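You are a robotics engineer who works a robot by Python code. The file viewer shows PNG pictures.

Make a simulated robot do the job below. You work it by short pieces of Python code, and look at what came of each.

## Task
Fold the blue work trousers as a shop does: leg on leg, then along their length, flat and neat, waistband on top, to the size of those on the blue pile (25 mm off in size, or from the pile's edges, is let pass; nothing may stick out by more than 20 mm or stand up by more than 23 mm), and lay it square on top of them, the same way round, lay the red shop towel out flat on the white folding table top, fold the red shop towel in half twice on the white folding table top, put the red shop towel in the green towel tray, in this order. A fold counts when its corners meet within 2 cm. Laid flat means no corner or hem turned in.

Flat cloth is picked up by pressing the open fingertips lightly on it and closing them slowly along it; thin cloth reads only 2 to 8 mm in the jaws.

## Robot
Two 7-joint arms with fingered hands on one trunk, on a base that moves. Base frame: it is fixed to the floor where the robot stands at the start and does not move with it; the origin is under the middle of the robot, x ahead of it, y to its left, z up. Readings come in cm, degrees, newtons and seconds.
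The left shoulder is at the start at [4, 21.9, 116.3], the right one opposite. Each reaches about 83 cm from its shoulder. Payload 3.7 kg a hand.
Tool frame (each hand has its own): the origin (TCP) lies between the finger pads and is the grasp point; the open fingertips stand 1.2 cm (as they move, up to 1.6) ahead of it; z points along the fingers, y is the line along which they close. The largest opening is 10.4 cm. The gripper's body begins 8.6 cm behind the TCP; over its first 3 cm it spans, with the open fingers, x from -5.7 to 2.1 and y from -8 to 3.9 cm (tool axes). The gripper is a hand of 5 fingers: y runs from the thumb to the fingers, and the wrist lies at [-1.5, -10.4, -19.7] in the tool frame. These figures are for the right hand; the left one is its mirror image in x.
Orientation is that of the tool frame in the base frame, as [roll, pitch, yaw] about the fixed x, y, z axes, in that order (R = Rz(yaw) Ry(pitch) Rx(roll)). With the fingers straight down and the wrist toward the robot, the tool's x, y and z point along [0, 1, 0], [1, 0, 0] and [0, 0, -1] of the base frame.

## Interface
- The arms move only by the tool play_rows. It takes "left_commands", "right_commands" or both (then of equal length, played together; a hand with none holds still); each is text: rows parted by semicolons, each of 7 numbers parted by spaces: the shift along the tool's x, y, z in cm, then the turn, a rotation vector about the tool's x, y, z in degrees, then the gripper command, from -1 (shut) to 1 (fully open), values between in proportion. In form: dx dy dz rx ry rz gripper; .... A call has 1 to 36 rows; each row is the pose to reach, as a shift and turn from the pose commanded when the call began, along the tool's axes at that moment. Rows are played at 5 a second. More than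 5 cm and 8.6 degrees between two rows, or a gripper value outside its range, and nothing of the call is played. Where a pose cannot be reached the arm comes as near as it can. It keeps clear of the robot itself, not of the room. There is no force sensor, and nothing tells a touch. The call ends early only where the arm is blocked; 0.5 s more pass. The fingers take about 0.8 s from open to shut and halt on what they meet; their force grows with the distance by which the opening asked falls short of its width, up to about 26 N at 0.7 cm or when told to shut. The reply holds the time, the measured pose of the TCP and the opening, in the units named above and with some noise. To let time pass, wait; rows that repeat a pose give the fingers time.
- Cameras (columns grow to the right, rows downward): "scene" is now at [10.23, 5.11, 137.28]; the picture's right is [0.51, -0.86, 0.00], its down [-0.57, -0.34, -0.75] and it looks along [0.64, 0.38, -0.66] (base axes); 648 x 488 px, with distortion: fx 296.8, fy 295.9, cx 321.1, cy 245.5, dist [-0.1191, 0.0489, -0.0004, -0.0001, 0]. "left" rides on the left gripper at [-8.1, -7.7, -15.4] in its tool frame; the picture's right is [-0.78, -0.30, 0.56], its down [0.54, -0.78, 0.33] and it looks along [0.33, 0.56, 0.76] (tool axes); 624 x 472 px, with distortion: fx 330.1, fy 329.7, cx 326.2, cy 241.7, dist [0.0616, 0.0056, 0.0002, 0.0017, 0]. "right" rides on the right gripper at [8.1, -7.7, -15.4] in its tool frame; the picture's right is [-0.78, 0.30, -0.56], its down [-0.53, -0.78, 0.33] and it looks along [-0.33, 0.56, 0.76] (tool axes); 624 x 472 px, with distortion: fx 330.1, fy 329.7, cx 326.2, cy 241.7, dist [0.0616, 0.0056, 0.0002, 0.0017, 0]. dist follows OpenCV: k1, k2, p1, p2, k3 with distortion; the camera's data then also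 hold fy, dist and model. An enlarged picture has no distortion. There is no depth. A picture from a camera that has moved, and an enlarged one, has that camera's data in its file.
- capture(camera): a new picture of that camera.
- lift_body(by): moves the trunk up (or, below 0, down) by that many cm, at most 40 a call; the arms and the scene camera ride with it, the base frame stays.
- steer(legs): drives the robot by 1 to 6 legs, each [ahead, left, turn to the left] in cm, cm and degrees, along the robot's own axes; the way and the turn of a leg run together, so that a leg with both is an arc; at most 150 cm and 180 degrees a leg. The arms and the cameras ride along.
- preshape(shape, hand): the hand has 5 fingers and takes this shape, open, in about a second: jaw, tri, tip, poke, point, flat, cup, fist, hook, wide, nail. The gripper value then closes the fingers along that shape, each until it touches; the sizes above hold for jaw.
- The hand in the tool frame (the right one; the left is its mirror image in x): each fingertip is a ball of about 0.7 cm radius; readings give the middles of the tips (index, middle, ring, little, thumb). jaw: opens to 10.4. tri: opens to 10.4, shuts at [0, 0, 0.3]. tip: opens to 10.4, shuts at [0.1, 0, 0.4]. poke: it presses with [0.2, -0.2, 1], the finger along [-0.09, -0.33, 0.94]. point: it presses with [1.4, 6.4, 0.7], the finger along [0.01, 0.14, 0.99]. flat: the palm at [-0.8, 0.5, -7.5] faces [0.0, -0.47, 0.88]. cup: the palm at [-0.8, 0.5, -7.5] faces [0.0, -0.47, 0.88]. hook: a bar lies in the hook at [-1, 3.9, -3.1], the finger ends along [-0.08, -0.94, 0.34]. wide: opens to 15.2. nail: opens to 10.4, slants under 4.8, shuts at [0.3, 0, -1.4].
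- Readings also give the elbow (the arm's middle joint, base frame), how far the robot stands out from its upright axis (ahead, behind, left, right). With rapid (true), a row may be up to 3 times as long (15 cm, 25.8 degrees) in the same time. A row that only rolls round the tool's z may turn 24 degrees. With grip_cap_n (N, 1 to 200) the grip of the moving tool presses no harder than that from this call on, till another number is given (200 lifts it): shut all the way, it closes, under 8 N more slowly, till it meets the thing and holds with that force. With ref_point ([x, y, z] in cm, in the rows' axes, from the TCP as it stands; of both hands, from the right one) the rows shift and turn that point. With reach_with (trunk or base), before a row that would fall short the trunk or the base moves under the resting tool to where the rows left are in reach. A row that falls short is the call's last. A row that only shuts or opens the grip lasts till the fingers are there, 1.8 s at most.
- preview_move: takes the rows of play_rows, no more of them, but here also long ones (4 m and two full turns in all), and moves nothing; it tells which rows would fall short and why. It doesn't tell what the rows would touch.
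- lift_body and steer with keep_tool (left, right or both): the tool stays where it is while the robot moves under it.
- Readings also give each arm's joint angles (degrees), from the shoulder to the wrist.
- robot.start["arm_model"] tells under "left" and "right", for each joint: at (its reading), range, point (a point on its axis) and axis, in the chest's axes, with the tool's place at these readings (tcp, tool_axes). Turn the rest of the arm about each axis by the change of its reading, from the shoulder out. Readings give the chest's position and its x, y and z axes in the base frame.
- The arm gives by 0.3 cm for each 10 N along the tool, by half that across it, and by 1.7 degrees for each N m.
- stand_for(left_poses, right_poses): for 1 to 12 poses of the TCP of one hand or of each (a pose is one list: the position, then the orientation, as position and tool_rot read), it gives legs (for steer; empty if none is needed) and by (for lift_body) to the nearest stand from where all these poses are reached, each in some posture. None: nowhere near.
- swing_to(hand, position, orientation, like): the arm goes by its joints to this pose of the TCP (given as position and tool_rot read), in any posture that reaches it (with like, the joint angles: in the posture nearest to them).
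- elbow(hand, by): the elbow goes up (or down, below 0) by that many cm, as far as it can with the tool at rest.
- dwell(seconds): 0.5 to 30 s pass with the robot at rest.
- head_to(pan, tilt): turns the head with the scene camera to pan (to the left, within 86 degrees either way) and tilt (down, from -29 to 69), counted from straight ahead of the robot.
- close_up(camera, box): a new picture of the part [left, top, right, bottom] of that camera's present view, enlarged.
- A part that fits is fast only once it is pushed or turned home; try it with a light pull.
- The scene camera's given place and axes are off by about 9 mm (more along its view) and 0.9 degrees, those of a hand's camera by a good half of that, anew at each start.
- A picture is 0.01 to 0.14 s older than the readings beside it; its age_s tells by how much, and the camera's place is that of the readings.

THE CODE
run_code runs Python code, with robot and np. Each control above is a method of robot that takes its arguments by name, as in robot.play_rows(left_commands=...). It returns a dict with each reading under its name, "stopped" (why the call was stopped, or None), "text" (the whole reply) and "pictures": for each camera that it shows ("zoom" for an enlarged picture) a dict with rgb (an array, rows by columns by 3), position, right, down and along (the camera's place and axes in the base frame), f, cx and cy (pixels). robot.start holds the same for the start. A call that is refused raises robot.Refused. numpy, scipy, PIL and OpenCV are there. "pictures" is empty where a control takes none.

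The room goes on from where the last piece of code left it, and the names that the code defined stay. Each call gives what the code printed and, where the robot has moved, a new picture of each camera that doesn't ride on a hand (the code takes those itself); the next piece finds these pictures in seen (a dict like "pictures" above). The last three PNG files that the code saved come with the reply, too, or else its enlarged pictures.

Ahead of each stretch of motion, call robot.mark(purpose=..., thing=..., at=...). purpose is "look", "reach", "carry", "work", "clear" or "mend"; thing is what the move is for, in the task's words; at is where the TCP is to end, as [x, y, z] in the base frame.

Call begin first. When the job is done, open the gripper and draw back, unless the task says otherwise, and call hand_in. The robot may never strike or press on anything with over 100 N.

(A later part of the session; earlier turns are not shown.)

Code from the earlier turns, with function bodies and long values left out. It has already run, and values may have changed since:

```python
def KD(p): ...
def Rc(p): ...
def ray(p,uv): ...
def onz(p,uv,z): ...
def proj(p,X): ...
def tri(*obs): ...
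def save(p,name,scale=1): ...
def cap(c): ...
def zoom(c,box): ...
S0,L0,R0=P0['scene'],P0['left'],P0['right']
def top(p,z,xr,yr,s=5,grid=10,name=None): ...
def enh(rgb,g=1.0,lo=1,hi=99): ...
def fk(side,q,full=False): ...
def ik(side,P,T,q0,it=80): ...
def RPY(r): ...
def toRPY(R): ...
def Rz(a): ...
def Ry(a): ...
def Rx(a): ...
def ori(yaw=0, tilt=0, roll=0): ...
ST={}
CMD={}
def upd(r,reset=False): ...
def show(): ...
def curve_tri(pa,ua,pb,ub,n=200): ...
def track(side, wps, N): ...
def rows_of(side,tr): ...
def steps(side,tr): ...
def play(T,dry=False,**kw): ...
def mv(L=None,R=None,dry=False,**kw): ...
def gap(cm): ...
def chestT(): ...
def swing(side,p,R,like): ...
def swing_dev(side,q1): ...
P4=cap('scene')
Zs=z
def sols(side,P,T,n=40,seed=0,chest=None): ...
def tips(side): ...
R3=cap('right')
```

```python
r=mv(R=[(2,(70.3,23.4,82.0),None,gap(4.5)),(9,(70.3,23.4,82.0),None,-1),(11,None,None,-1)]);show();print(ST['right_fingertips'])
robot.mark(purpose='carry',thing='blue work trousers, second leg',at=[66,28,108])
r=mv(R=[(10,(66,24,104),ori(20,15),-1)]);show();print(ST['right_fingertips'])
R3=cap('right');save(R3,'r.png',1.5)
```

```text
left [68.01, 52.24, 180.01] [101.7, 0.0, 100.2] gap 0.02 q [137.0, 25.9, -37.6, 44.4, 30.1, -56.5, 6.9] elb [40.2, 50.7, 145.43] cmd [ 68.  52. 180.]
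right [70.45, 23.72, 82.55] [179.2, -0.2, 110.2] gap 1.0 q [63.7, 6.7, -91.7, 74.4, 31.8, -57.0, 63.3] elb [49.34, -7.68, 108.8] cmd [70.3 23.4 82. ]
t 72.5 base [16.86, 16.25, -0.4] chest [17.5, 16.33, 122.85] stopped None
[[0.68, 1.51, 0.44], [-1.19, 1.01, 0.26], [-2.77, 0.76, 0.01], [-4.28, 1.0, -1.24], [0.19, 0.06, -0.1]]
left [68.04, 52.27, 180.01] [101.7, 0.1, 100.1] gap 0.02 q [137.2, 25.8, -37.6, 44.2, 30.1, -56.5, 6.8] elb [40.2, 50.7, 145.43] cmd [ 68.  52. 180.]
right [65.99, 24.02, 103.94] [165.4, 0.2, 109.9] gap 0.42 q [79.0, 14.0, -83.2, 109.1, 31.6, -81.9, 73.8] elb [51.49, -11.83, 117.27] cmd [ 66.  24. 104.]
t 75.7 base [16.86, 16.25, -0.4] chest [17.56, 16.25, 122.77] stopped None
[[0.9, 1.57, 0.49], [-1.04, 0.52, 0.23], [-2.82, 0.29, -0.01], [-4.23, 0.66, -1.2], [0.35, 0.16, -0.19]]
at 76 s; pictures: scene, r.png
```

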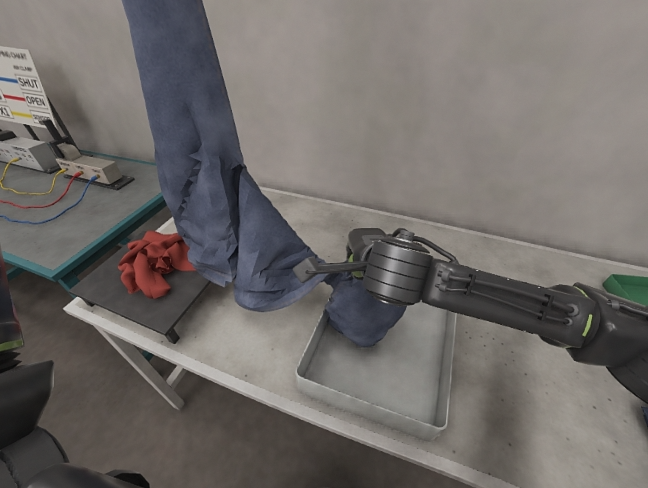

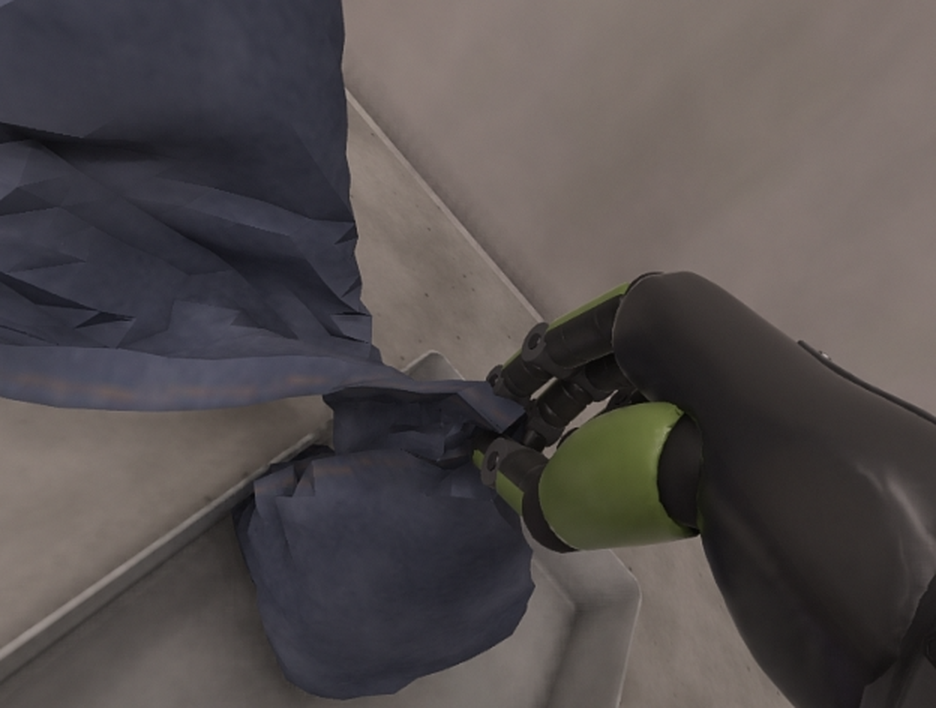

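```python
robot.mark(purpose='carry',thing='blue work trousers',at=[62,52,140])
Lw=[(6,(75,52,172),ori(0,70),-1),(10,(75,51,162),ori(0,62),-1),(17,(64,52,142),ori(-5,45),-1)]
Rw=[(6,(66,30,113),ori(25,20),-1),(11,(62,39,112),ori(30,15),-1),(17,(57,41,101),ori(35,5),-1)]
r=mv(Lw,Rw,dry=True)
if 'every row' in r['text']:
    r=mv(Lw,Rw);show()
    P6=cap('scene');save(P6,'s.png',1.6);R3=cap('right');save(R3,'r.png',1.5)
```

```text
{'left': (np.float64(4.37), np.float64(3.37)), 'right': (np.float64(2.85), np.float64(2.47))} 17
every row is in reach
left fingertips at the last pose, as now bent (base frame): [[64.8, 51.7, 142.2], [65.8, 53.2, 142.6], [64.9, 54.8, 142.3], [64.1, 56.4, 143.3], [64.2, 52.8, 142.1]]
right fingertips at the last pose, as now bent (base frame): [[57.7, 42.6, 100.6], [58.1, 40.5, 100.8], [58.9, 38.9, 101.0], [60.0, 37.8, 102.3], [56.8, 41.4, 101.1]]
left [64.14, 52.14, 141.98] [134.6, 0.0, 85.2] gap 0.02 q [81.2, 67.6, -17.7, 112.3, 65.8, -80.3, 26.2] elb [34.36, 66.98, 123.51] cmd [ 64.  52. 142.]
right [56.88, 40.74, 101.06] [175.2, 0.1, 124.9] gap 0.28 q [86.9, -13.7, -93.1, 87.8, 47.1, -72.5, 73.7] elb [51.35, 3.22, 121.37] cmd [ 57.  41. 101.]
t 79.8 base [16.86, 16.25, -0.4] chest [17.56, 16.43, 123.03] stopped None
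at 81 s; pictures: scene, s.png, r.png
```

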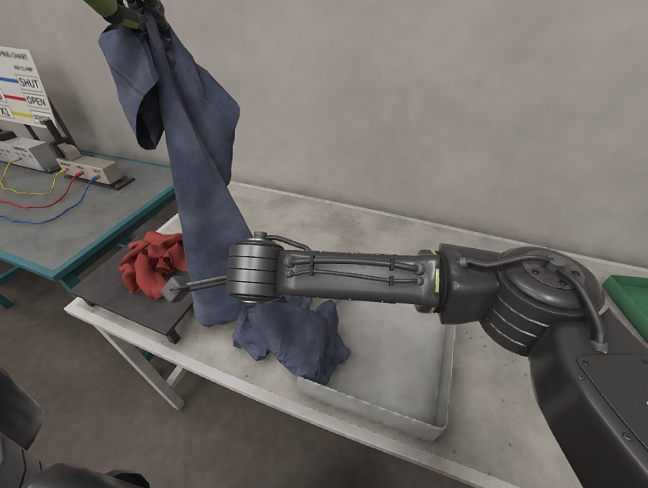

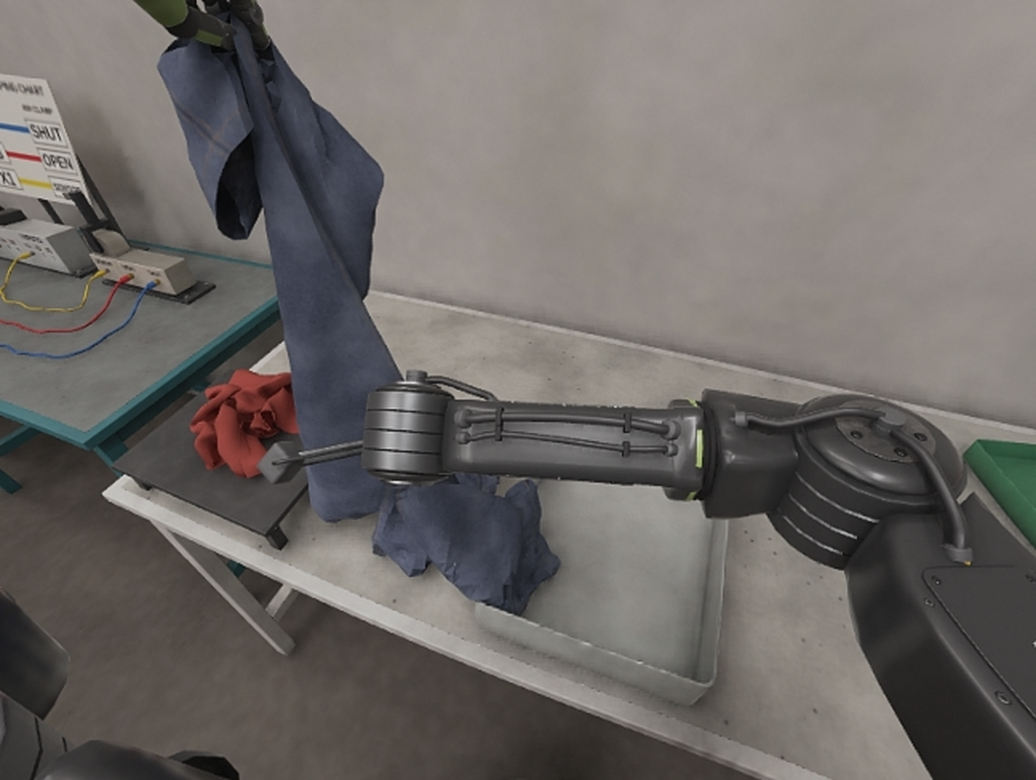

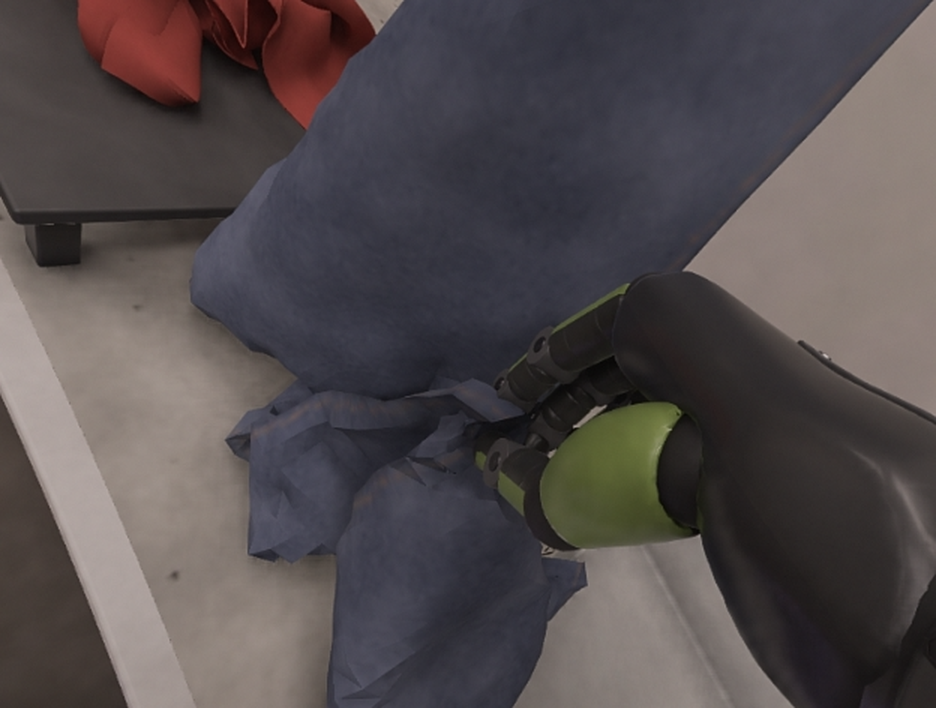

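```python
Rw=[(5,(57,50,103),ori(50,8),-1),(9,(57,53,94),ori(55,8),-1)]
Lw=[(9,(62,55,140),ori(-5,45),-1)]
r=mv(Lw,Rw,dry=True)
if 'every row' in r['text']:
    r=mv(Lw,Rw);show()
    R3=cap('right');save(R3,'r.png',1.5)
```

```text
{'left': (np.float64(0.68), 0), 'right': (np.float64(3.24), np.float64(4.11))} 9
right hand would fall short: row 5, 6, 7, 8, 9 (row 5: joint 2 at its end (1 is at the shoulder); short by 1.7 cm and 3.0 degrees; no clear posture reaches the last pose from here; it does with the base 7.1 cm ahead and 7.1 to the left; it does with the tool turned by [15.0, 3.0, 1.0] degrees about the base axes; with reach_with the robot looks for a place from which the rows are in reach)
left fingertips at the last pose, as now bent (base frame): [[62.8, 54.7, 140.2], [63.7, 56.1, 140.5], [62.9, 57.8, 140.3], [62.1, 59.4, 141.3], [62.2, 55.8, 140.1]]
right fingertips at the last pose, as now bent (base frame): [[57.4, 54.6, 93.7], [58.3, 52.8, 93.8], [59.5, 51.7, 94.1], [60.8, 50.9, 95.3], [56.9, 53.2, 94.1]]
at 83 s; pictures: scene
```

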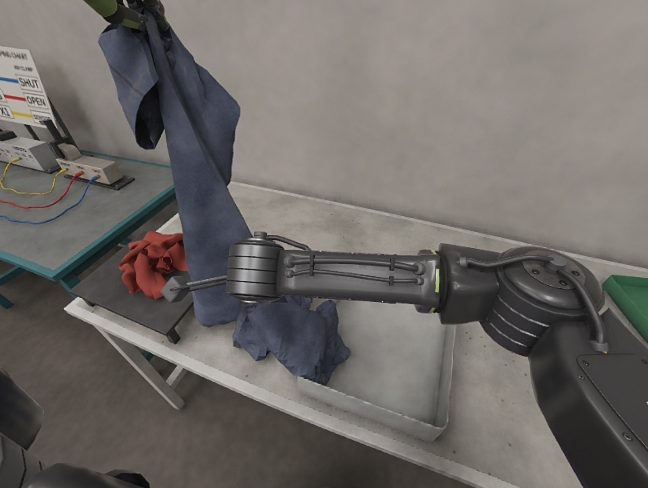

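```python
Rw=[(5,(58,49,103),ori(52,20),-1),(10,(58,53,94),ori(62,28),-1)]
Lw=[(10,(62,55,140),ori(-5,45),-1)]
r=mv(Lw,Rw,dry=True)
if 'every row' in r['text']:
    r=mv(Lw,Rw);show()
    R3=cap('right');save(R3,'r.png',1.5)
```

```text
{'left': (np.float64(0.61), 0), 'right': (np.float64(2.82), np.float64(5.92))} 10
every row is in reach
left fingertips at the last pose, as now bent (base frame): [[62.8, 54.7, 140.2], [63.7, 56.1, 140.5], [62.9, 57.8, 140.3], [62.1, 59.4, 141.3], [62.2, 55.8, 140.1]]
right fingertips at the last pose, as now bent (base frame): [[58.2, 54.7, 94.3], [59.3, 53.0, 94.0], [60.6, 52.0, 94.2], [61.8, 51.0, 95.4], [57.8, 53.1, 94.1]]
left [62.08, 55.3, 140.07] [134.7, 0.0, 85.2] gap 0.03 q [70.3, 79.4, -11.7, 113.6, 74.3, -71.0, 24.5] elb [27.86, 69.16, 122.48] cmd [ 62.  55. 140.]
right [57.96, 52.91, 93.82] [151.9, 0.2, 152.1] gap 0.24 q [63.6, -20.0, -93.6, 66.0, 17.0, -31.4, 54.4] elb [46.95, 6.59, 109.8] cmd [58. 53. 94.]
t 86.0 base [16.86, 16.25, -0.4] chest [17.41, 16.49, 122.83] stopped None
at 86 s; pictures: scene, r.png
```

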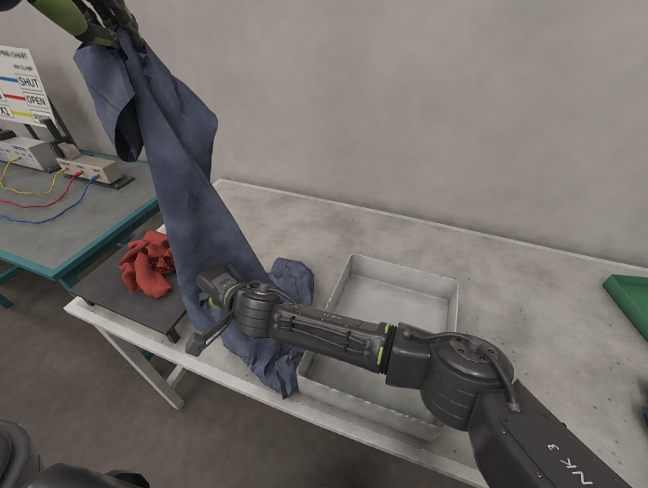

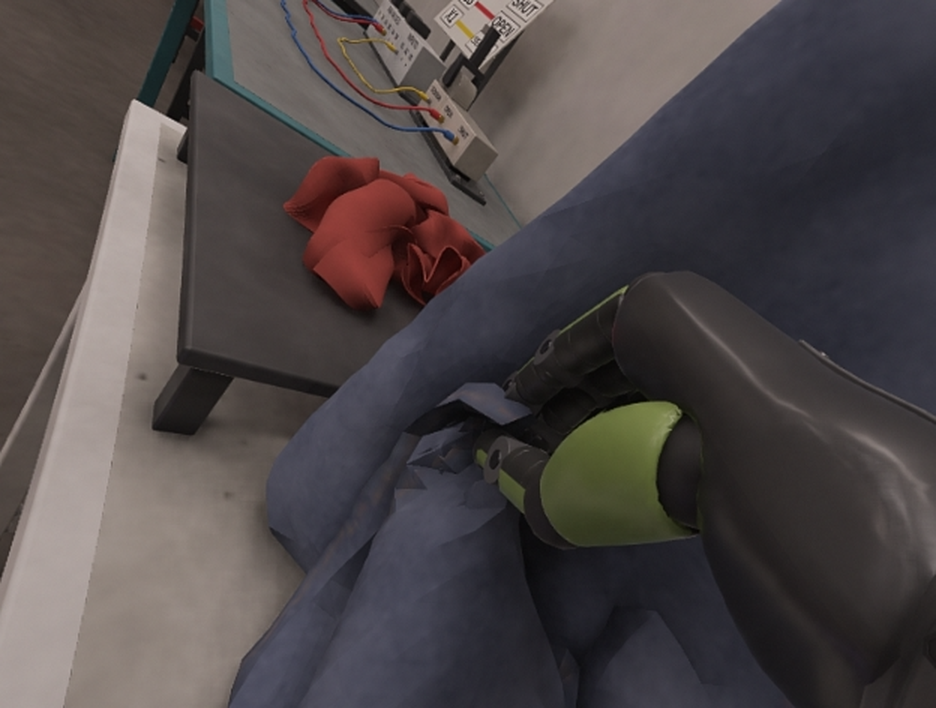

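```python
robot.mark(purpose='carry',thing='blue work trousers',at=[63,52,100])
Rw=[(4,None,None,gap(7)),(8,(57,42,103),ori(45,20),gap(7)),(18,(56,10,102),ori(5,5,12),gap(6))]
Lw=[(6,(64,55,138),ori(-5,42),-1),(13,(66,54,118),ori(-5,22),-1),(20,(62,51,99),ori(-10,5),-1)]
r=mv(Lw,Rw,dry=True)
if 'every row' in r['text']:
    r=mv(Lw,Rw);show()
    L3=cap('left');save(L3,'l.png',1.5);R3=cap('right');save(R3,'r.png',1.5)
```

```text
{'left': (np.float64(3.73), np.float64(3.52)), 'right': (np.float64(4.76), np.float64(6.18))} 20
every row is in reach
left fingertips at the last pose, as now bent (base frame): [[62.8, 50.6, 98.8], [63.9, 51.9, 98.5], [63.3, 53.7, 99.0], [63.5, 55.2, 100.3], [62.5, 51.8, 99.2]]
right fingertips at the last pose, as now bent (base frame): [[57.6, 10.4, 101.7], [56.6, 8.9, 101.5], [56.6, 7.3, 101.5], [57.0, 5.6, 102.3], [56.2, 10.2, 102.2]]
left [62.26, 51.05, 99.03] [174.8, -0.1, 79.9] gap 0.04 q [31.3, 84.6, -38.5, 120.5, 60.7, -48.7, 33.0] elb [24.88, 69.52, 120.13] cmd [62. 51. 99.]
right [56.07, 9.87, 101.99] [174.9, -12.0, 96.0] gap 6.04 q [68.3, 41.3, -74.8, 139.3, 37.8, -89.2, 88.4] elb [44.34, -25.61, 114.07] cmd [ 56.  10. 102.]
t 91.3 base [16.86, 16.25, -0.4] chest [17.44, 16.2, 122.87] stopped None
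at 92 s; pictures: scene, l.png, r.png
```

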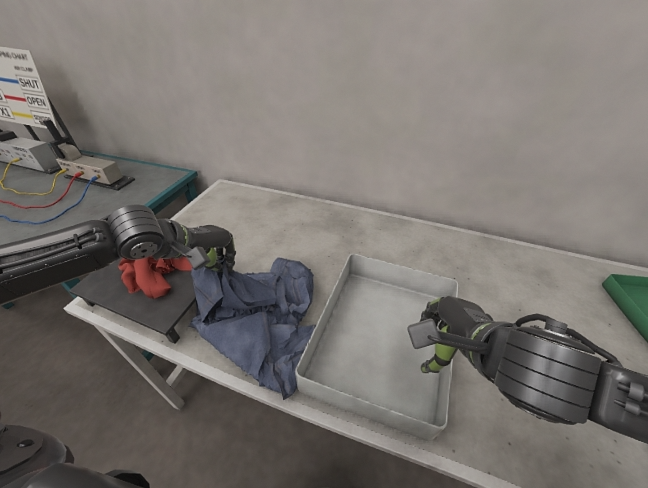

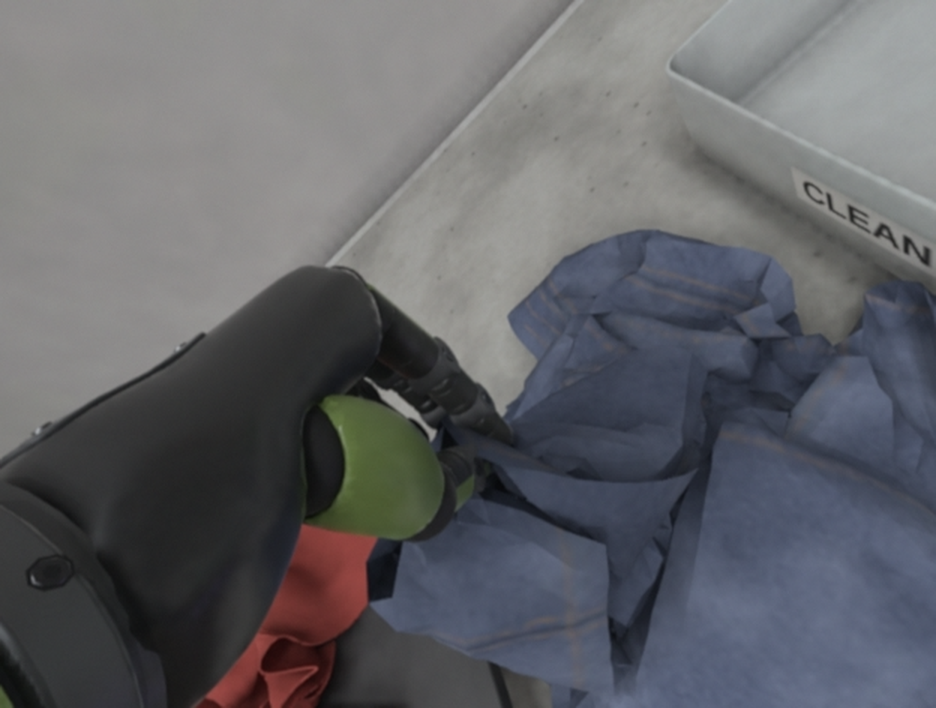

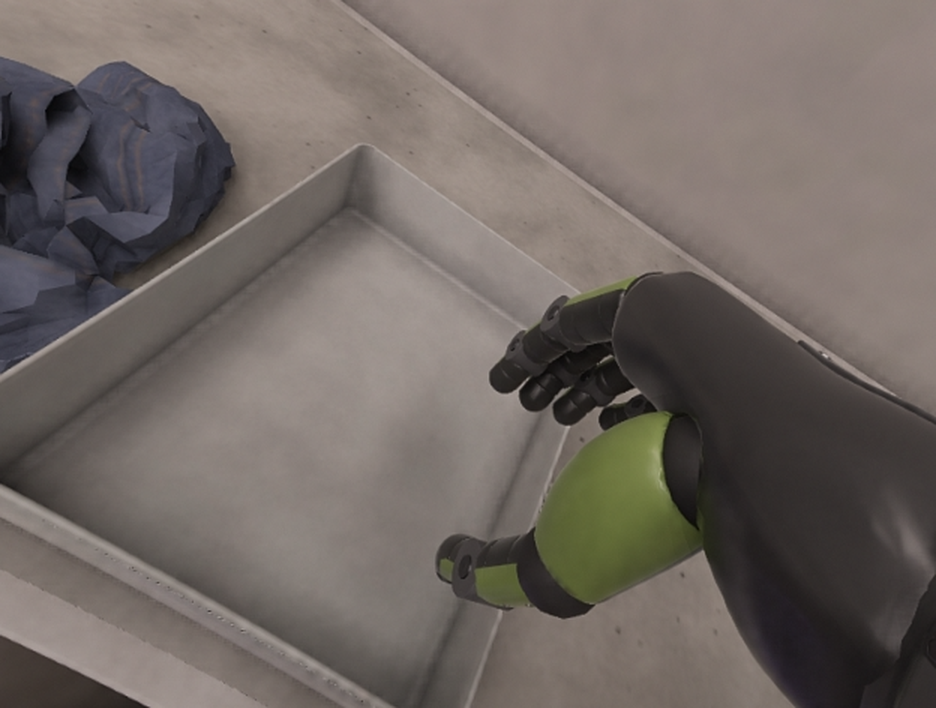

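```python
P7=cap('scene');R7=cap('right');L7=cap('left')
za=zoom('scene',[280,240,480,450]);save(za,'z1.png',1.6)
print('FL',tri((R7,(362/1.5,144/1.5)),(L7,(669/1.5,67/1.5)),(P7,(351,254.5))))
print('near wall from right cam',onz(R7,[(0,486/1.5),(385/1.5,706/1.5)],87.6))
print('scene',onz(P7,[(296,374),(440,430),(351,254.5),(458,279)],87.6))
save(top(P7,87.6,(40,100),(-10,70),12,5),'t.png')
```

```text
FL (array([86.29, 28.9 , 87.96]), [0.21, 0.11, 0.17])
near wall from right cam [[50.21 27.26 87.6 ]
 [48.97  6.44 87.6 ]]
scene [[50.74 31.14 87.6 ]
 [48.4   3.75 87.6 ]
 [86.75 28.81 87.6 ]
 [86.1   0.26 87.6 ]]
at 92 s; pictures: z1.png, t.png
```

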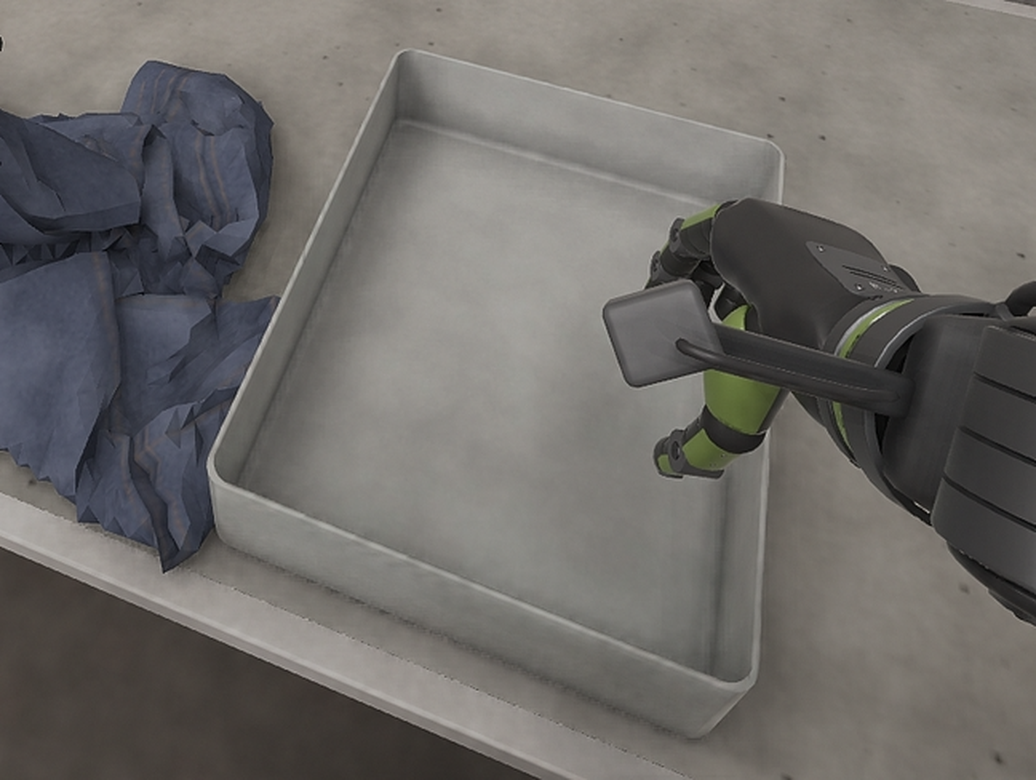

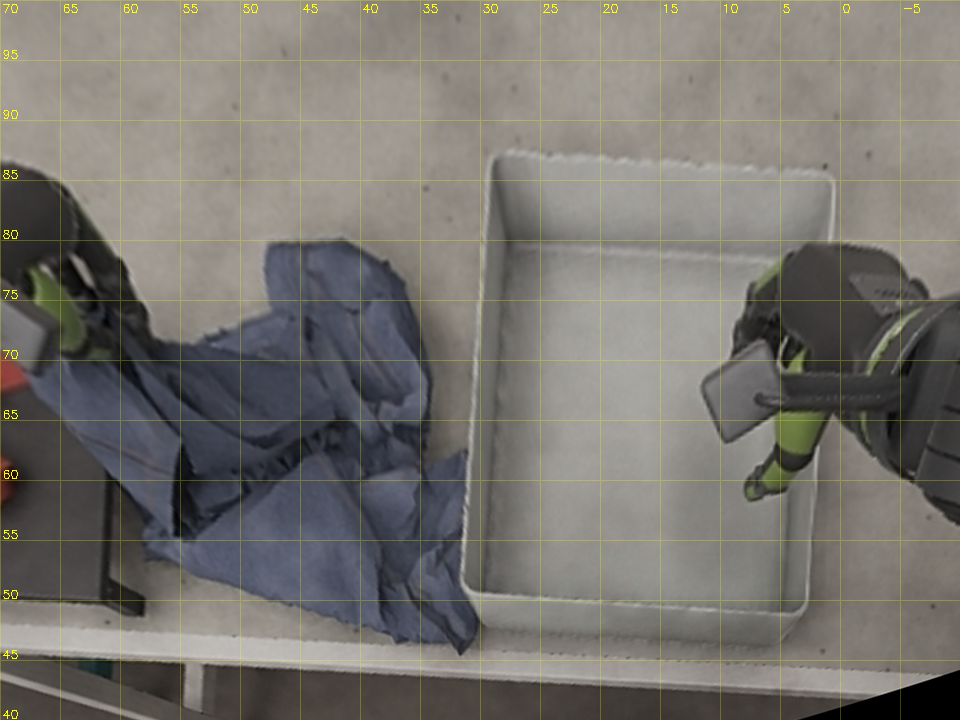

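```python
BIN0=dict(NL=(50.5,31.6),NR=(48.9,2.5),FL=(87.3,29.3),FR=(85.8,.3))
robot.mark(purpose='clear',thing='blue work trousers',at=[61,48,104])
r=mv([(3,(61,50,96),None,-1),(7,None,None,gap(6))])
robot.mark(purpose='reach',thing='grey bin, to make room for the trousers',at=[50.2,25,85])
Lw=[(4,(60,45,103),ori(-8,3,-8),gap(6)),(11,(51.5,25,96),ori(-3.4,0,-20),gap(5)),(17,(50.2,25,85),ori(-3.4,0,-20),gap(5))]
Rw=[(11,(50,8.5,96),ori(-3.4,0,20),gap(5)),(17,(49.2,8.5,85),ori(-3.4,0,20),gap(5))]
r=mv(Lw,Rw,dry=True)
if 'every row' in r['text']:
    r=mv(Lw,Rw);show()
    L3=cap('left');save(L3,'l.png',1.2);R3=cap('right');save(R3,'r.png',1.2)
```

```text
{'left': (np.float64(4.34), np.float64(2.75)), 'right': (np.float64(2.53), np.float64(1.68))} 17
left hand would fall short: row 10, 11 (row 10: joint 4 at its end (1 is at the shoulder); short by 1.0 cm and 0.0 degrees; another posture of the arm reaches the last pose; with reach_with the robot looks for a place from which the rows are in reach)
right hand would fall short: row 6, 7, 8, 9, 10, 11, 12, 13 (row 6: joint 4 at its end (1 is at the shoulder); short by 0.4 cm and 1.0 degrees; another posture of the arm reaches the last pose; with reach_with the robot looks for a place from which the rows are in reach)
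left fingertips at the last pose, as now bent (base frame): [[54.3, 24.1, 84.9], [54.4, 25.7, 84.4], [54.6, 27.4, 84.1], [54.9, 29.1, 84.7], [46.8, 25.1, 84.7]]
right fingertips at the last pose, as now bent (base frame): [[52.9, 9.0, 84.8], [52.9, 7.4, 84.3], [52.8, 5.7, 84.1], [52.8, 3.8, 84.8], [45.4, 8.8, 84.7]]
at 95 s; pictures: scene
```

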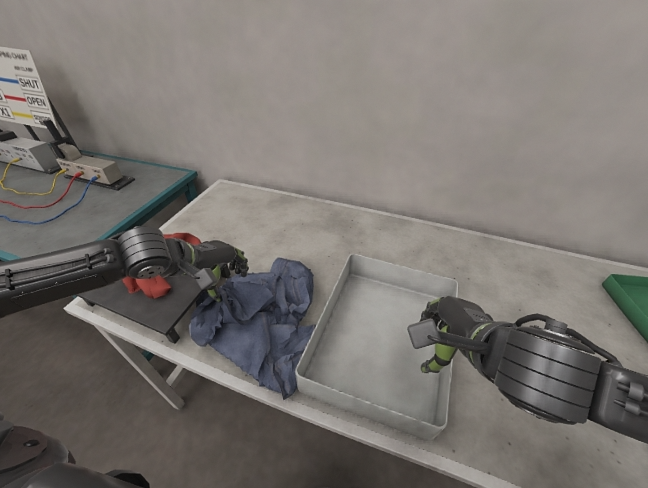

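```python
Lw=[(4,(61,45,102),ori(-8,0,-8),gap(6)),(11,(53,26,95),ori(-3.4,-12,-20),gap(5)),(14,(51,25,90.5),ori(-3.4,-10,-20),gap(5)),(18,(50.2,25,85),ori(-3.4,-3,-20),gap(5))]
Rw=[(10,(52,8.5,94),ori(-3.4,-12,20),gap(5)),(14,(50,8.5,90.5),ori(-3.4,-10,20),gap(5)),(18,(49.2,8.5,85),ori(-3.4,-3,20),gap(5))]
r=mv(Lw,Rw,dry=True)
if 'every row' in r['text']:
    r=mv(Lw,Rw);show()
    L3=cap('left');save(L3,'l.png',1.2);R3=cap('right');save(R3,'r.png',1.2)
```

```text
{'left': (np.float64(4.0), np.float64(3.14)), 'right': (np.float64(1.84), np.float64(2.93))} 18
every row is in reach
left fingertips at the last pose, as now bent (base frame): [[54.2, 24.1, 84.7], [54.3, 25.7, 84.2], [54.5, 27.4, 83.9], [54.8, 29.1, 84.5], [46.8, 25.1, 84.9]]
right fingertips at the last pose, as now bent (base frame): [[52.9, 9.0, 84.6], [52.9, 7.4, 84.1], [52.8, 5.7, 83.9], [52.8, 3.8, 84.6], [45.4, 8.8, 84.9]]
left [50.64, 24.71, 85.9] [-178.5, 18.7, 86.4] gap 5.01 q [19.0, 47.3, -58.3, 133.9, 13.3, -69.0, 75.3] elb [29.77, 60.24, 101.6] cmd [50.2 25.  85. ]
right [49.3, 8.73, 85.94] [-178.5, -18.6, 87.3] gap 4.96 q [41.2, 47.1, -86.8, 135.8, 6.7, -75.1, 100.6] elb [35.97, -27.85, 105.64] cmd [49.2  8.5 85. ]
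t 98.9 base [16.86, 16.25, -0.3] chest [17.13, 16.15, 122.8] stopped None
at 99 s; pictures: scene, l.png, r.png
```

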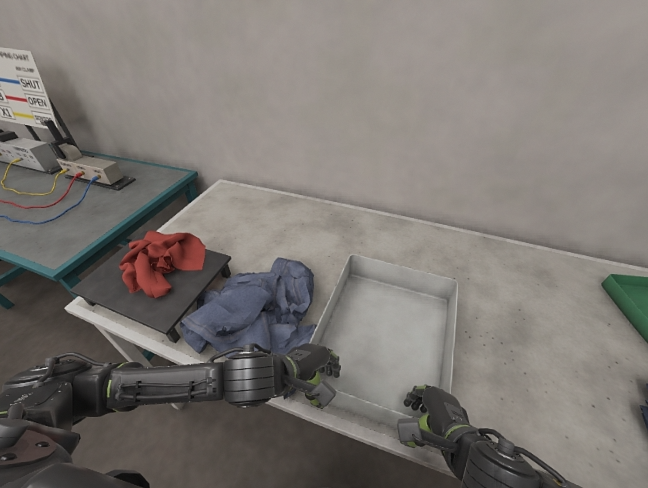

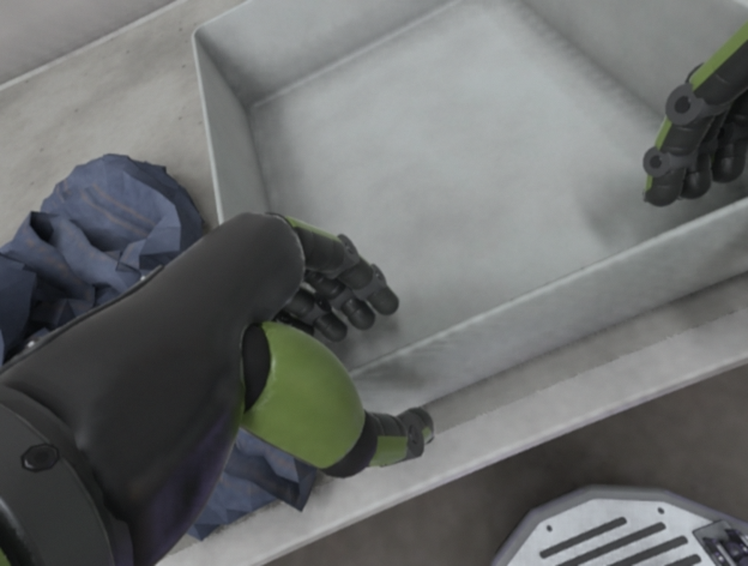

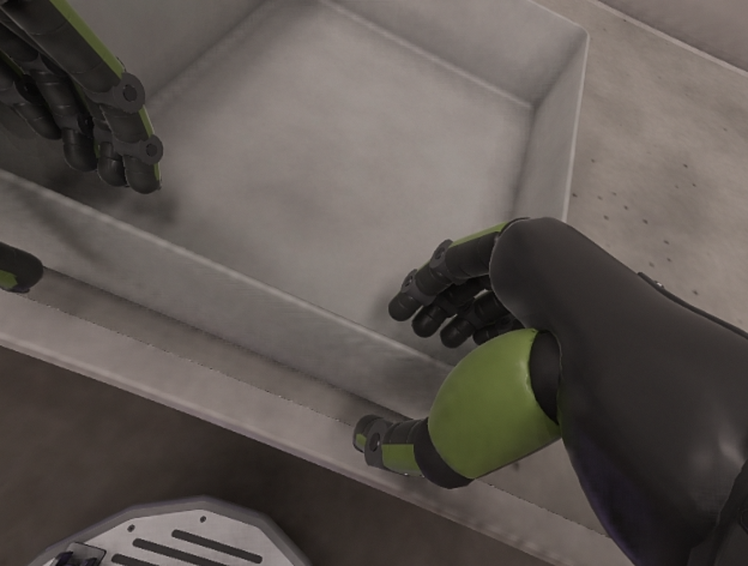

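```python
r=mv([(3,(50.2,23.8,85.6),None,gap(3)),(7,None,None,-1),(8,None,None,-1)],[(3,(49.3,9.7,85.6),None,gap(3)),(7,None,None,-1),(8,None,None,-1)]);show()
robot.mark(purpose='carry',thing='grey bin, to make room for the trousers',at=[83.5,22,85.6])
r=mv([(5,(52.2,23.7,85.6),None,-1)],[(5,(51.3,9.6,85.6),None,-1)]);show()
P8=cap('scene');save(top(P8,87.6,(40,100),(-10,70),12,5),'t.png')
```

```text
left [50.6, 23.79, 85.67] [-177.2, 19.8, 87.2] gap 0.75 q [19.1, 45.7, -58.5, 133.4, 14.0, -69.7, 75.9] elb [29.9, 59.53, 101.28] cmd [50.2 23.8 85.6]
right [49.27, 9.58, 85.7] [-176.8, -19.9, 86.0] gap 1.1 q [41.8, 45.5, -87.2, 134.8, 8.0, -75.2, 102.3] elb [36.59, -27.0, 105.48] cmd [49.3  9.7 85.6]
t 102.4 base [16.86, 16.25, -0.4] chest [17.28, 16.11, 122.86] stopped None
left [52.67, 23.65, 85.65] [-177.1, 19.6, 87.3] gap 0.75 q [22.5, 44.8, -58.7, 130.1, 17.0, -68.9, 74.8] elb [31.71, 58.99, 101.09] cmd [52.2 23.7 85.6]
right [51.22, 9.49, 85.71] [-176.8, -19.8, 85.7] gap 0.95 q [43.5, 45.2, -85.6, 131.9, 11.1, -73.2, 100.7] elb [37.38, -27.28, 105.52] cmd [51.3  9.6 85.6]
t 103.8 base [16.86, 16.25, -0.4] chest [17.34, 15.97, 122.8] stopped None
at 104 s; pictures: scene, t.png
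```

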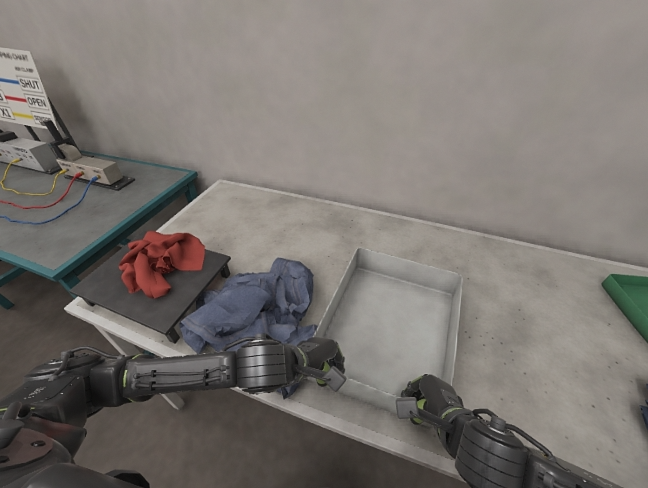

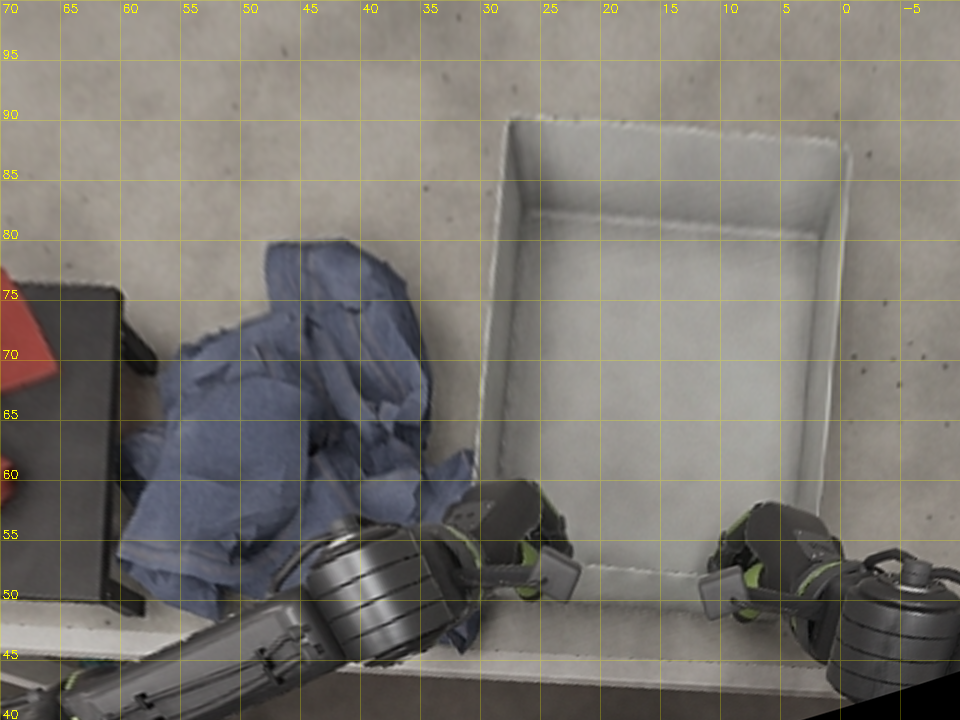

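```python
print('leg feet',onz(P4,[(157,277),(510,343)],0), 'teal leg',onz(S0,[(100,235),(200,285)],0))
save(top(P8,80.3,(40,135),(-20,110),7,5),'t.png')
print('stand',tri((P7,(166,333)),(S0,(220,230))),tri((P7,(231,257)),(S0,(279,188))),tri((P7,(172,343)),(S0,(224,244))))
```

```text
leg feet [[ 52.43  94.17   0.  ]
 [ 42.94 -85.43   0.  ]] teal leg [[ 66.52 235.57   0.  ]
 [ 73.22 129.03   0.  ]]
stand (array([50.9 , 62.52, 85.91]), [0.28, 0.28]) (array([76.39, 60.38, 86.93]), [0.05, 0.05]) (array([51.68, 63.94, 79.47]), [0.5, 0.5])
at 104 s; pictures: t.png
```

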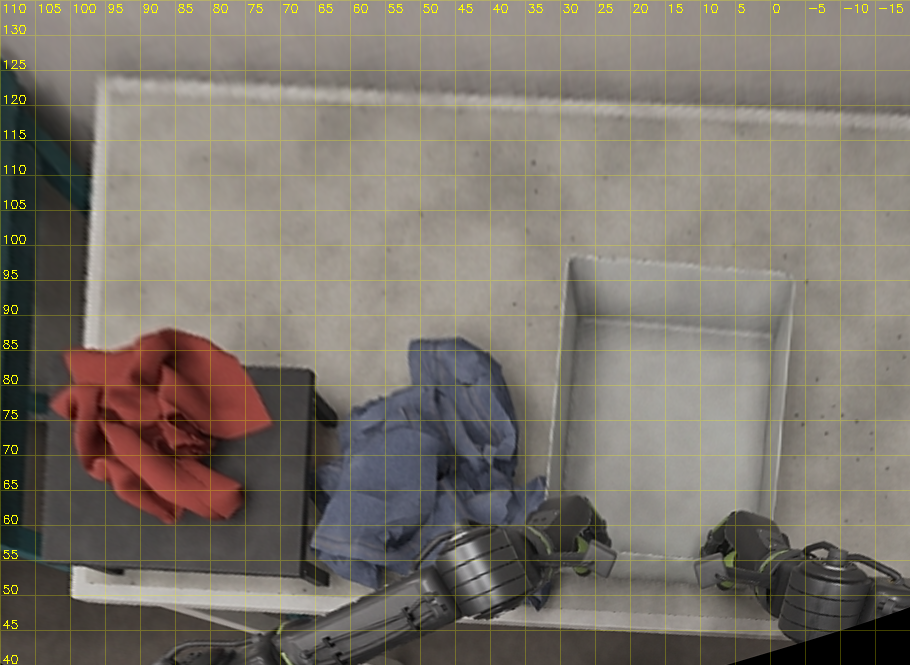

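```python
robot.mark(purpose='carry',thing='grey bin, to make room for the trousers',at=[87,90,85.6])
pl,pr=CMD['left'][0].copy(),CMD['right'][0].copy()
d1=np.array([31.5,-2.5,0]);d2=np.array([32.4,10,0])
Lw=[(16,pl+d1,None,-1),(24,pl+d2,None,-1)];Rw=[(16,pr+d1,None,-1),(24,pr+d2,None,-1)]
r=mv(Lw,Rw,dry=True)
if 'every row' in r['text']:
    r=mv(Lw,Rw);show()
    P8=cap('scene');save(top(P8,87.6,(60,135),(-20,110),7,5),'t.png');save(cap('left'),'l.png')
```

```text
{'left': (np.float64(2.91), 0), 'right': (np.float64(2.91), 0)} 24
every row is in reach
left fingertips at the last pose, as now bent (base frame): [[85.9, 32.9, 85.7], [86.0, 34.6, 85.0], [86.2, 36.2, 84.8], [86.2, 38.0, 85.4], [84.6, 33.6, 85.7]]
right fingertips at the last pose, as now bent (base frame): [[84.8, 20.4, 85.5], [84.8, 18.6, 84.9], [84.7, 17.0, 84.6], [84.6, 15.2, 85.4], [83.5, 19.8, 85.8]]
left [85.07, 33.73, 85.61] [-177.3, 19.8, 87.0] gap 0.81 q [57.2, 22.7, -50.4, 47.0, 63.1, -48.5, 13.8] elb [47.26, 48.43, 107.49] cmd [84.6 33.7 85.6]
right [83.72, 19.49, 85.8] [-176.8, -19.9, 85.7] gap 0.82 q [67.8, 1.7, -81.9, 42.0, 53.1, -42.2, 59.3] elb [50.38, -5.04, 111.14] cmd [83.7 19.6 85.6]
t 109.1 base [16.86, 16.25, -0.4] chest [17.59, 16.08, 122.78] stopped None
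at 109 s; pictures: scene, t.png, l.png
```

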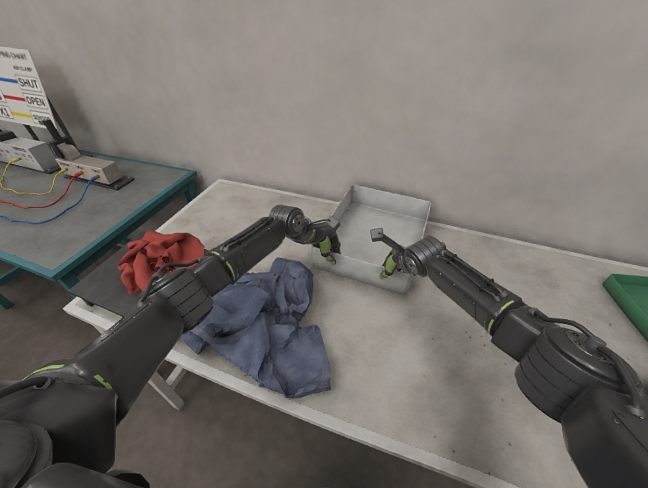

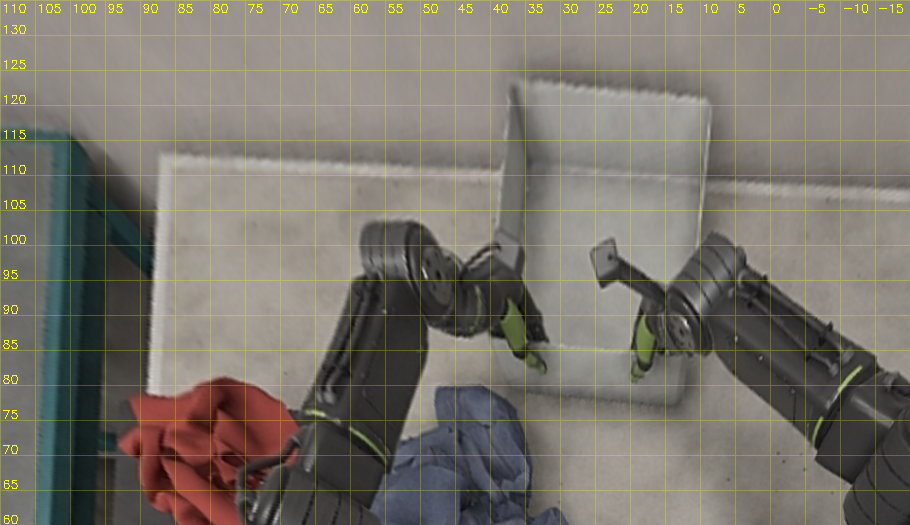

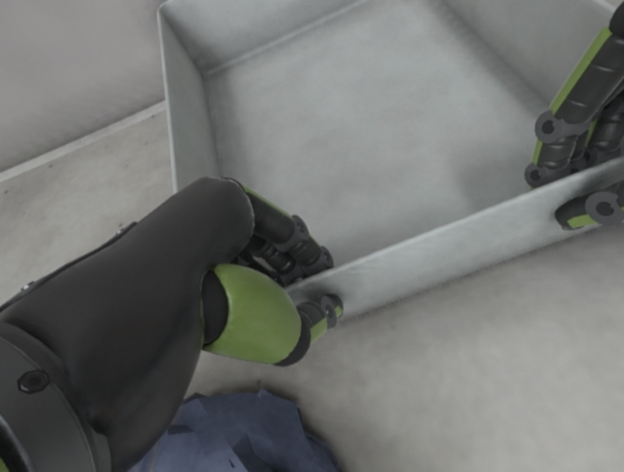

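```python
r=upd(robot.steer(legs=[[0.8,56,0]]));
def rebase(old):
    # carry the commanded poses along with the base's move
    x0,y0,h0=old;x1,y1,h1=ST['robot x, y, heading'];Q=Rz(h1-h0)
    for s in CMD:
        p,R=CMD[s];CMD[s]=(Q@(p-[x0,y0,0])+[x1,y1,0],Q@R)
rebase([16.86,16.25,-0.4]);show()
r=upd(robot.head_to(pan=-12,tilt=48))
P8=cap('scene');save(top(P8,87.6,(40,135),(-20,110),7,5),'t.png')
```

```text
left [86.44, 88.9, 85.7] [-177.2, 19.5, 87.0] gap 0.71 q [57.3, 22.7, -50.6, 47.1, 62.8, -48.6, 14.1] elb [48.74, 103.77, 107.67] cmd [86.29 88.92 85.6 ]
right [85.1, 74.8, 85.78] [-176.9, -20.1, 85.7] gap 0.83 q [67.7, 2.0, -81.7, 42.4, 53.0, -42.1, 59.3] elb [51.89, 50.09, 111.22] cmd [85.37 74.82 85.6 ]
t 112.6 base [18.52, 71.59, -0.5] chest [19.0, 71.44, 122.75] stopped None
at 114 s; pictures: scene, t.png
```

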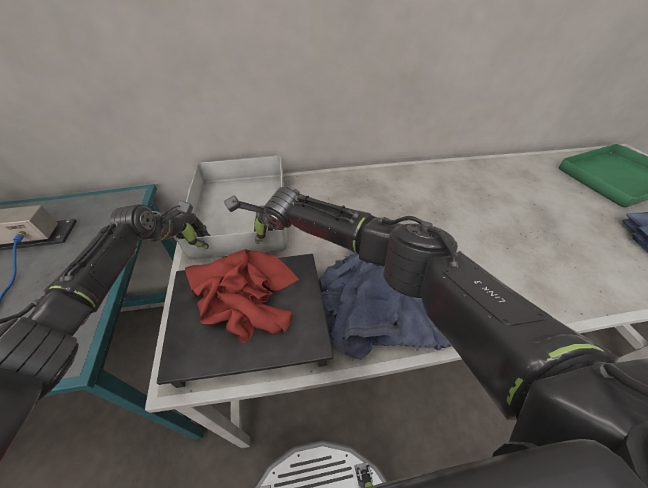

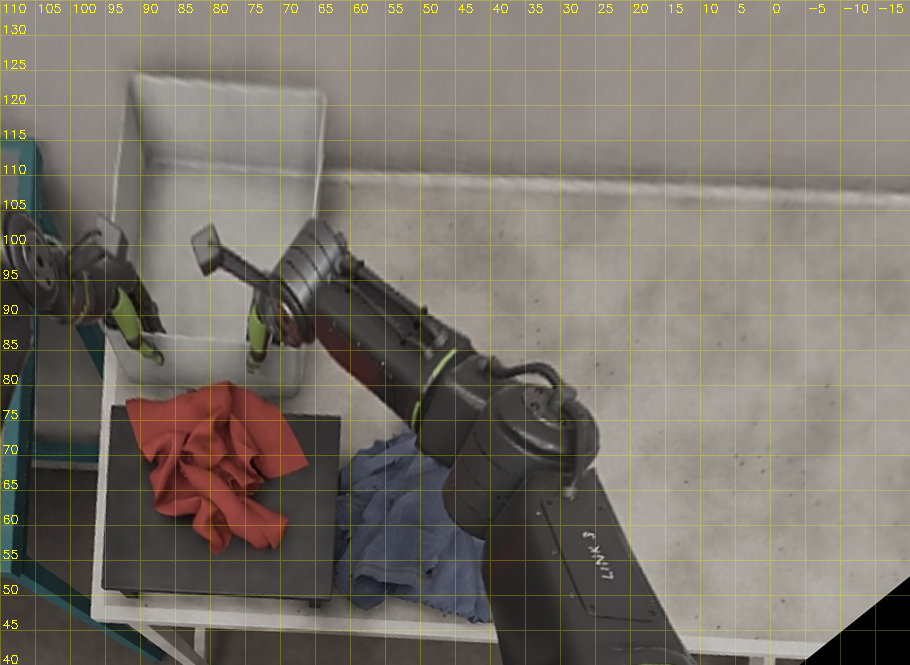

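```python
def steer(legs,**kw):
    old=list(ST['robot x, y, heading']);keep=kw.get('keep_tool');saved=dict(CMD)
    r=upd(robot.steer(legs=legs,**kw));rebase(old)
    for s in CMD:
        if keep in(s,'both'): CMD[s]=saved[s]
    if r['stopped']: print('STOPPED',r['stopped']);upd(r,True)
    return r
def lift(by,**kw):
    z0=ST['chest position'][2];keep=kw.get('keep_tool')
    r=upd(robot.lift_body(by=by,**kw))
    for s in CMD:
        if keep not in(s,'both'): CMD[s]=(CMD[s][0]+[0,0,ST['chest position'][2]-z0],CMD[s][1])
    if r['stopped']: print('STOPPED',r['stopped']);upd(r,True)
    return r
def head(p,t): return upd(robot.head_to(pan=p,tilt=t))
pl,pr=CMD['left'][0].copy(),CMD['right'][0].copy()
d=np.array([-.5,3,0])
r=mv([(4,pl+d,None,-1),(5,None,None,-1),(9,None,None,gap(4))],[(4,pr+d,None,-1),(5,None,None,-1),(9,None,None,gap(4))])
BING={s:(CMD[s][0].copy(),CMD[s][1].copy()) for s in CMD}
robot.mark(purpose='clear',thing='grey bin',at=[72,100,108])
r=mv([(4,pl+d+[0,0,8],None,gap(4)),(12,(74,100,106),ori(-20,5),gap(6))],[(4,pr+d+[0,0,8],None,gap(4)),(12,(74,54,106),ori(20,5),gap(6))]);show()
robot.mark(purpose='reach',thing='blue work trousers, waistband',at=[80,42,83])
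r=steer([[-1,-32,0]]);show()
P9=cap('scene');L9=cap('left');R9=cap('right');save(P9,'s.png',1.5);save(L9,'l.png',1.5);save(R9,'r.png',1.5)
```

```text
Traceback (most recent call last):
  File "code42", line 22, in <module>
    r=mv([(4,pl+d+[0,0,8],None,gap(4)),(12,(74,100,106),ori(-20,5),gap(6))],[(4,pr+d+[0,0,8],None,gap(4)),(12,(74,54,106),ori(20,5),gap(6))]);show()
  File "code8", line 51, in mv
    return play({s:track(s,w,N) for s,w in W.items()},dry,**kw)
  File "code8", line 38, in play
    a,b=steps(s,T[s]);assert a<=lim[0] and b<=lim[1],(s,a,b)
                             ^^^^^^^^^^^^^^^^^^^^^^^
AssertionError: ('right', np.float64(5.2), np.float64(5.78))
at 118 s; pictures: scene
```

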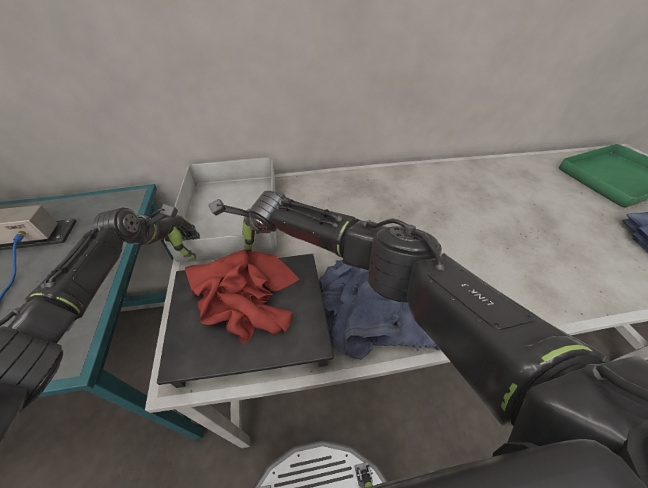

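```python
def build(W,lim=(4.9,8.4)):
    f=1.
    while True:
        W2={s:[(w[0]*f,)+tuple(w[1:]) for w in W[s]] for s in W}
        N=int(np.ceil(max(w[-1][0] for w in W2.values())-1e-6))
        T={s:track(s,w,N) for s,w in W2.items()}
        if all(steps(s,T[s])[0]<=lim[0] and steps(s,T[s])[1]<=lim[1] for s in T): return T
        f*=1.04
def mv(L=None,R=None,dry=False,check=True,**kw):
    T=build({s:w for s,w in(('left',L),('right',R)) if w},(14.8,25.4) if kw.get('rapid') else (4.9,8.4))
    if dry: return play(T,True)
    if check:
        N=len(next(iter(T.values())));sub=np.unique(np.linspace(0,N-1,min(N,36)).round().astype(int))
        r=robot.preview_move(**{s+'_commands':rows_of(s,[T[s][i] for i in sub]) for s in T})
        if 'every row' not in r['text']: raise RuntimeError(r['text'][:800])
    return play(T,**kw)
r=mv([(4,pl+d+[0,0,9],None,gap(4)),(12,(74,98,106),ori(-25,5),gap(6))],[(4,pr+d+[0,0,9],None,gap(4)),(12,(74,56,106),ori(25,5),gap(6))]);show()
robot.mark(purpose='reach',thing='blue work trousers, waistband',at=[80,42,83])
r=steer([[-1,-32,0]]);show()
P9=cap('scene');L9=cap('left');R9=cap('right');save(P9,'s.png',1.5);save(L9,'l.png',1.5);save(R9,'r.png',1.5)
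```

```text
left [73.94, 97.87, 106.2] [174.8, -0.5, 64.5] gap 5.93 q [60.7, 56.7, -45.2, 100.9, 69.4, -70.0, 10.3] elb [39.9, 119.09, 114.44] cmd [ 74.  98. 106.]
right [73.72, 55.99, 106.26] [175.1, -0.1, 115.2] gap 5.9 q [85.1, 48.2, -78.7, 103.6, 66.9, -61.7, 33.2] elb [44.54, 26.91, 120.97] cmd [ 74.  56. 106.]
t 121.1 base [18.52, 71.58, -0.5] chest [18.92, 71.48, 122.55] stopped None
left [72.57, 66.9, 106.32] [174.8, -0.5, 64.7] gap 5.93 q [60.7, 56.7, -45.2, 100.9, 69.4, -70.0, 10.3] elb [38.63, 87.78, 114.49] cmd [ 72.67  66.31 106.  ]
right [72.54, 24.91, 106.22] [175.0, -0.2, 115.6] gap 5.9 q [85.0, 48.2, -78.7, 103.6, 66.8, -61.6, 33.3] elb [43.47, -4.18, 120.8] cmd [ 72.45  24.31 106.  ]
t 123.8 base [17.05, 40.18, -0.8] chest [17.44, 40.21, 122.5] stopped None
at 124 s; pictures: scene, s.png, l.png, r.png
```

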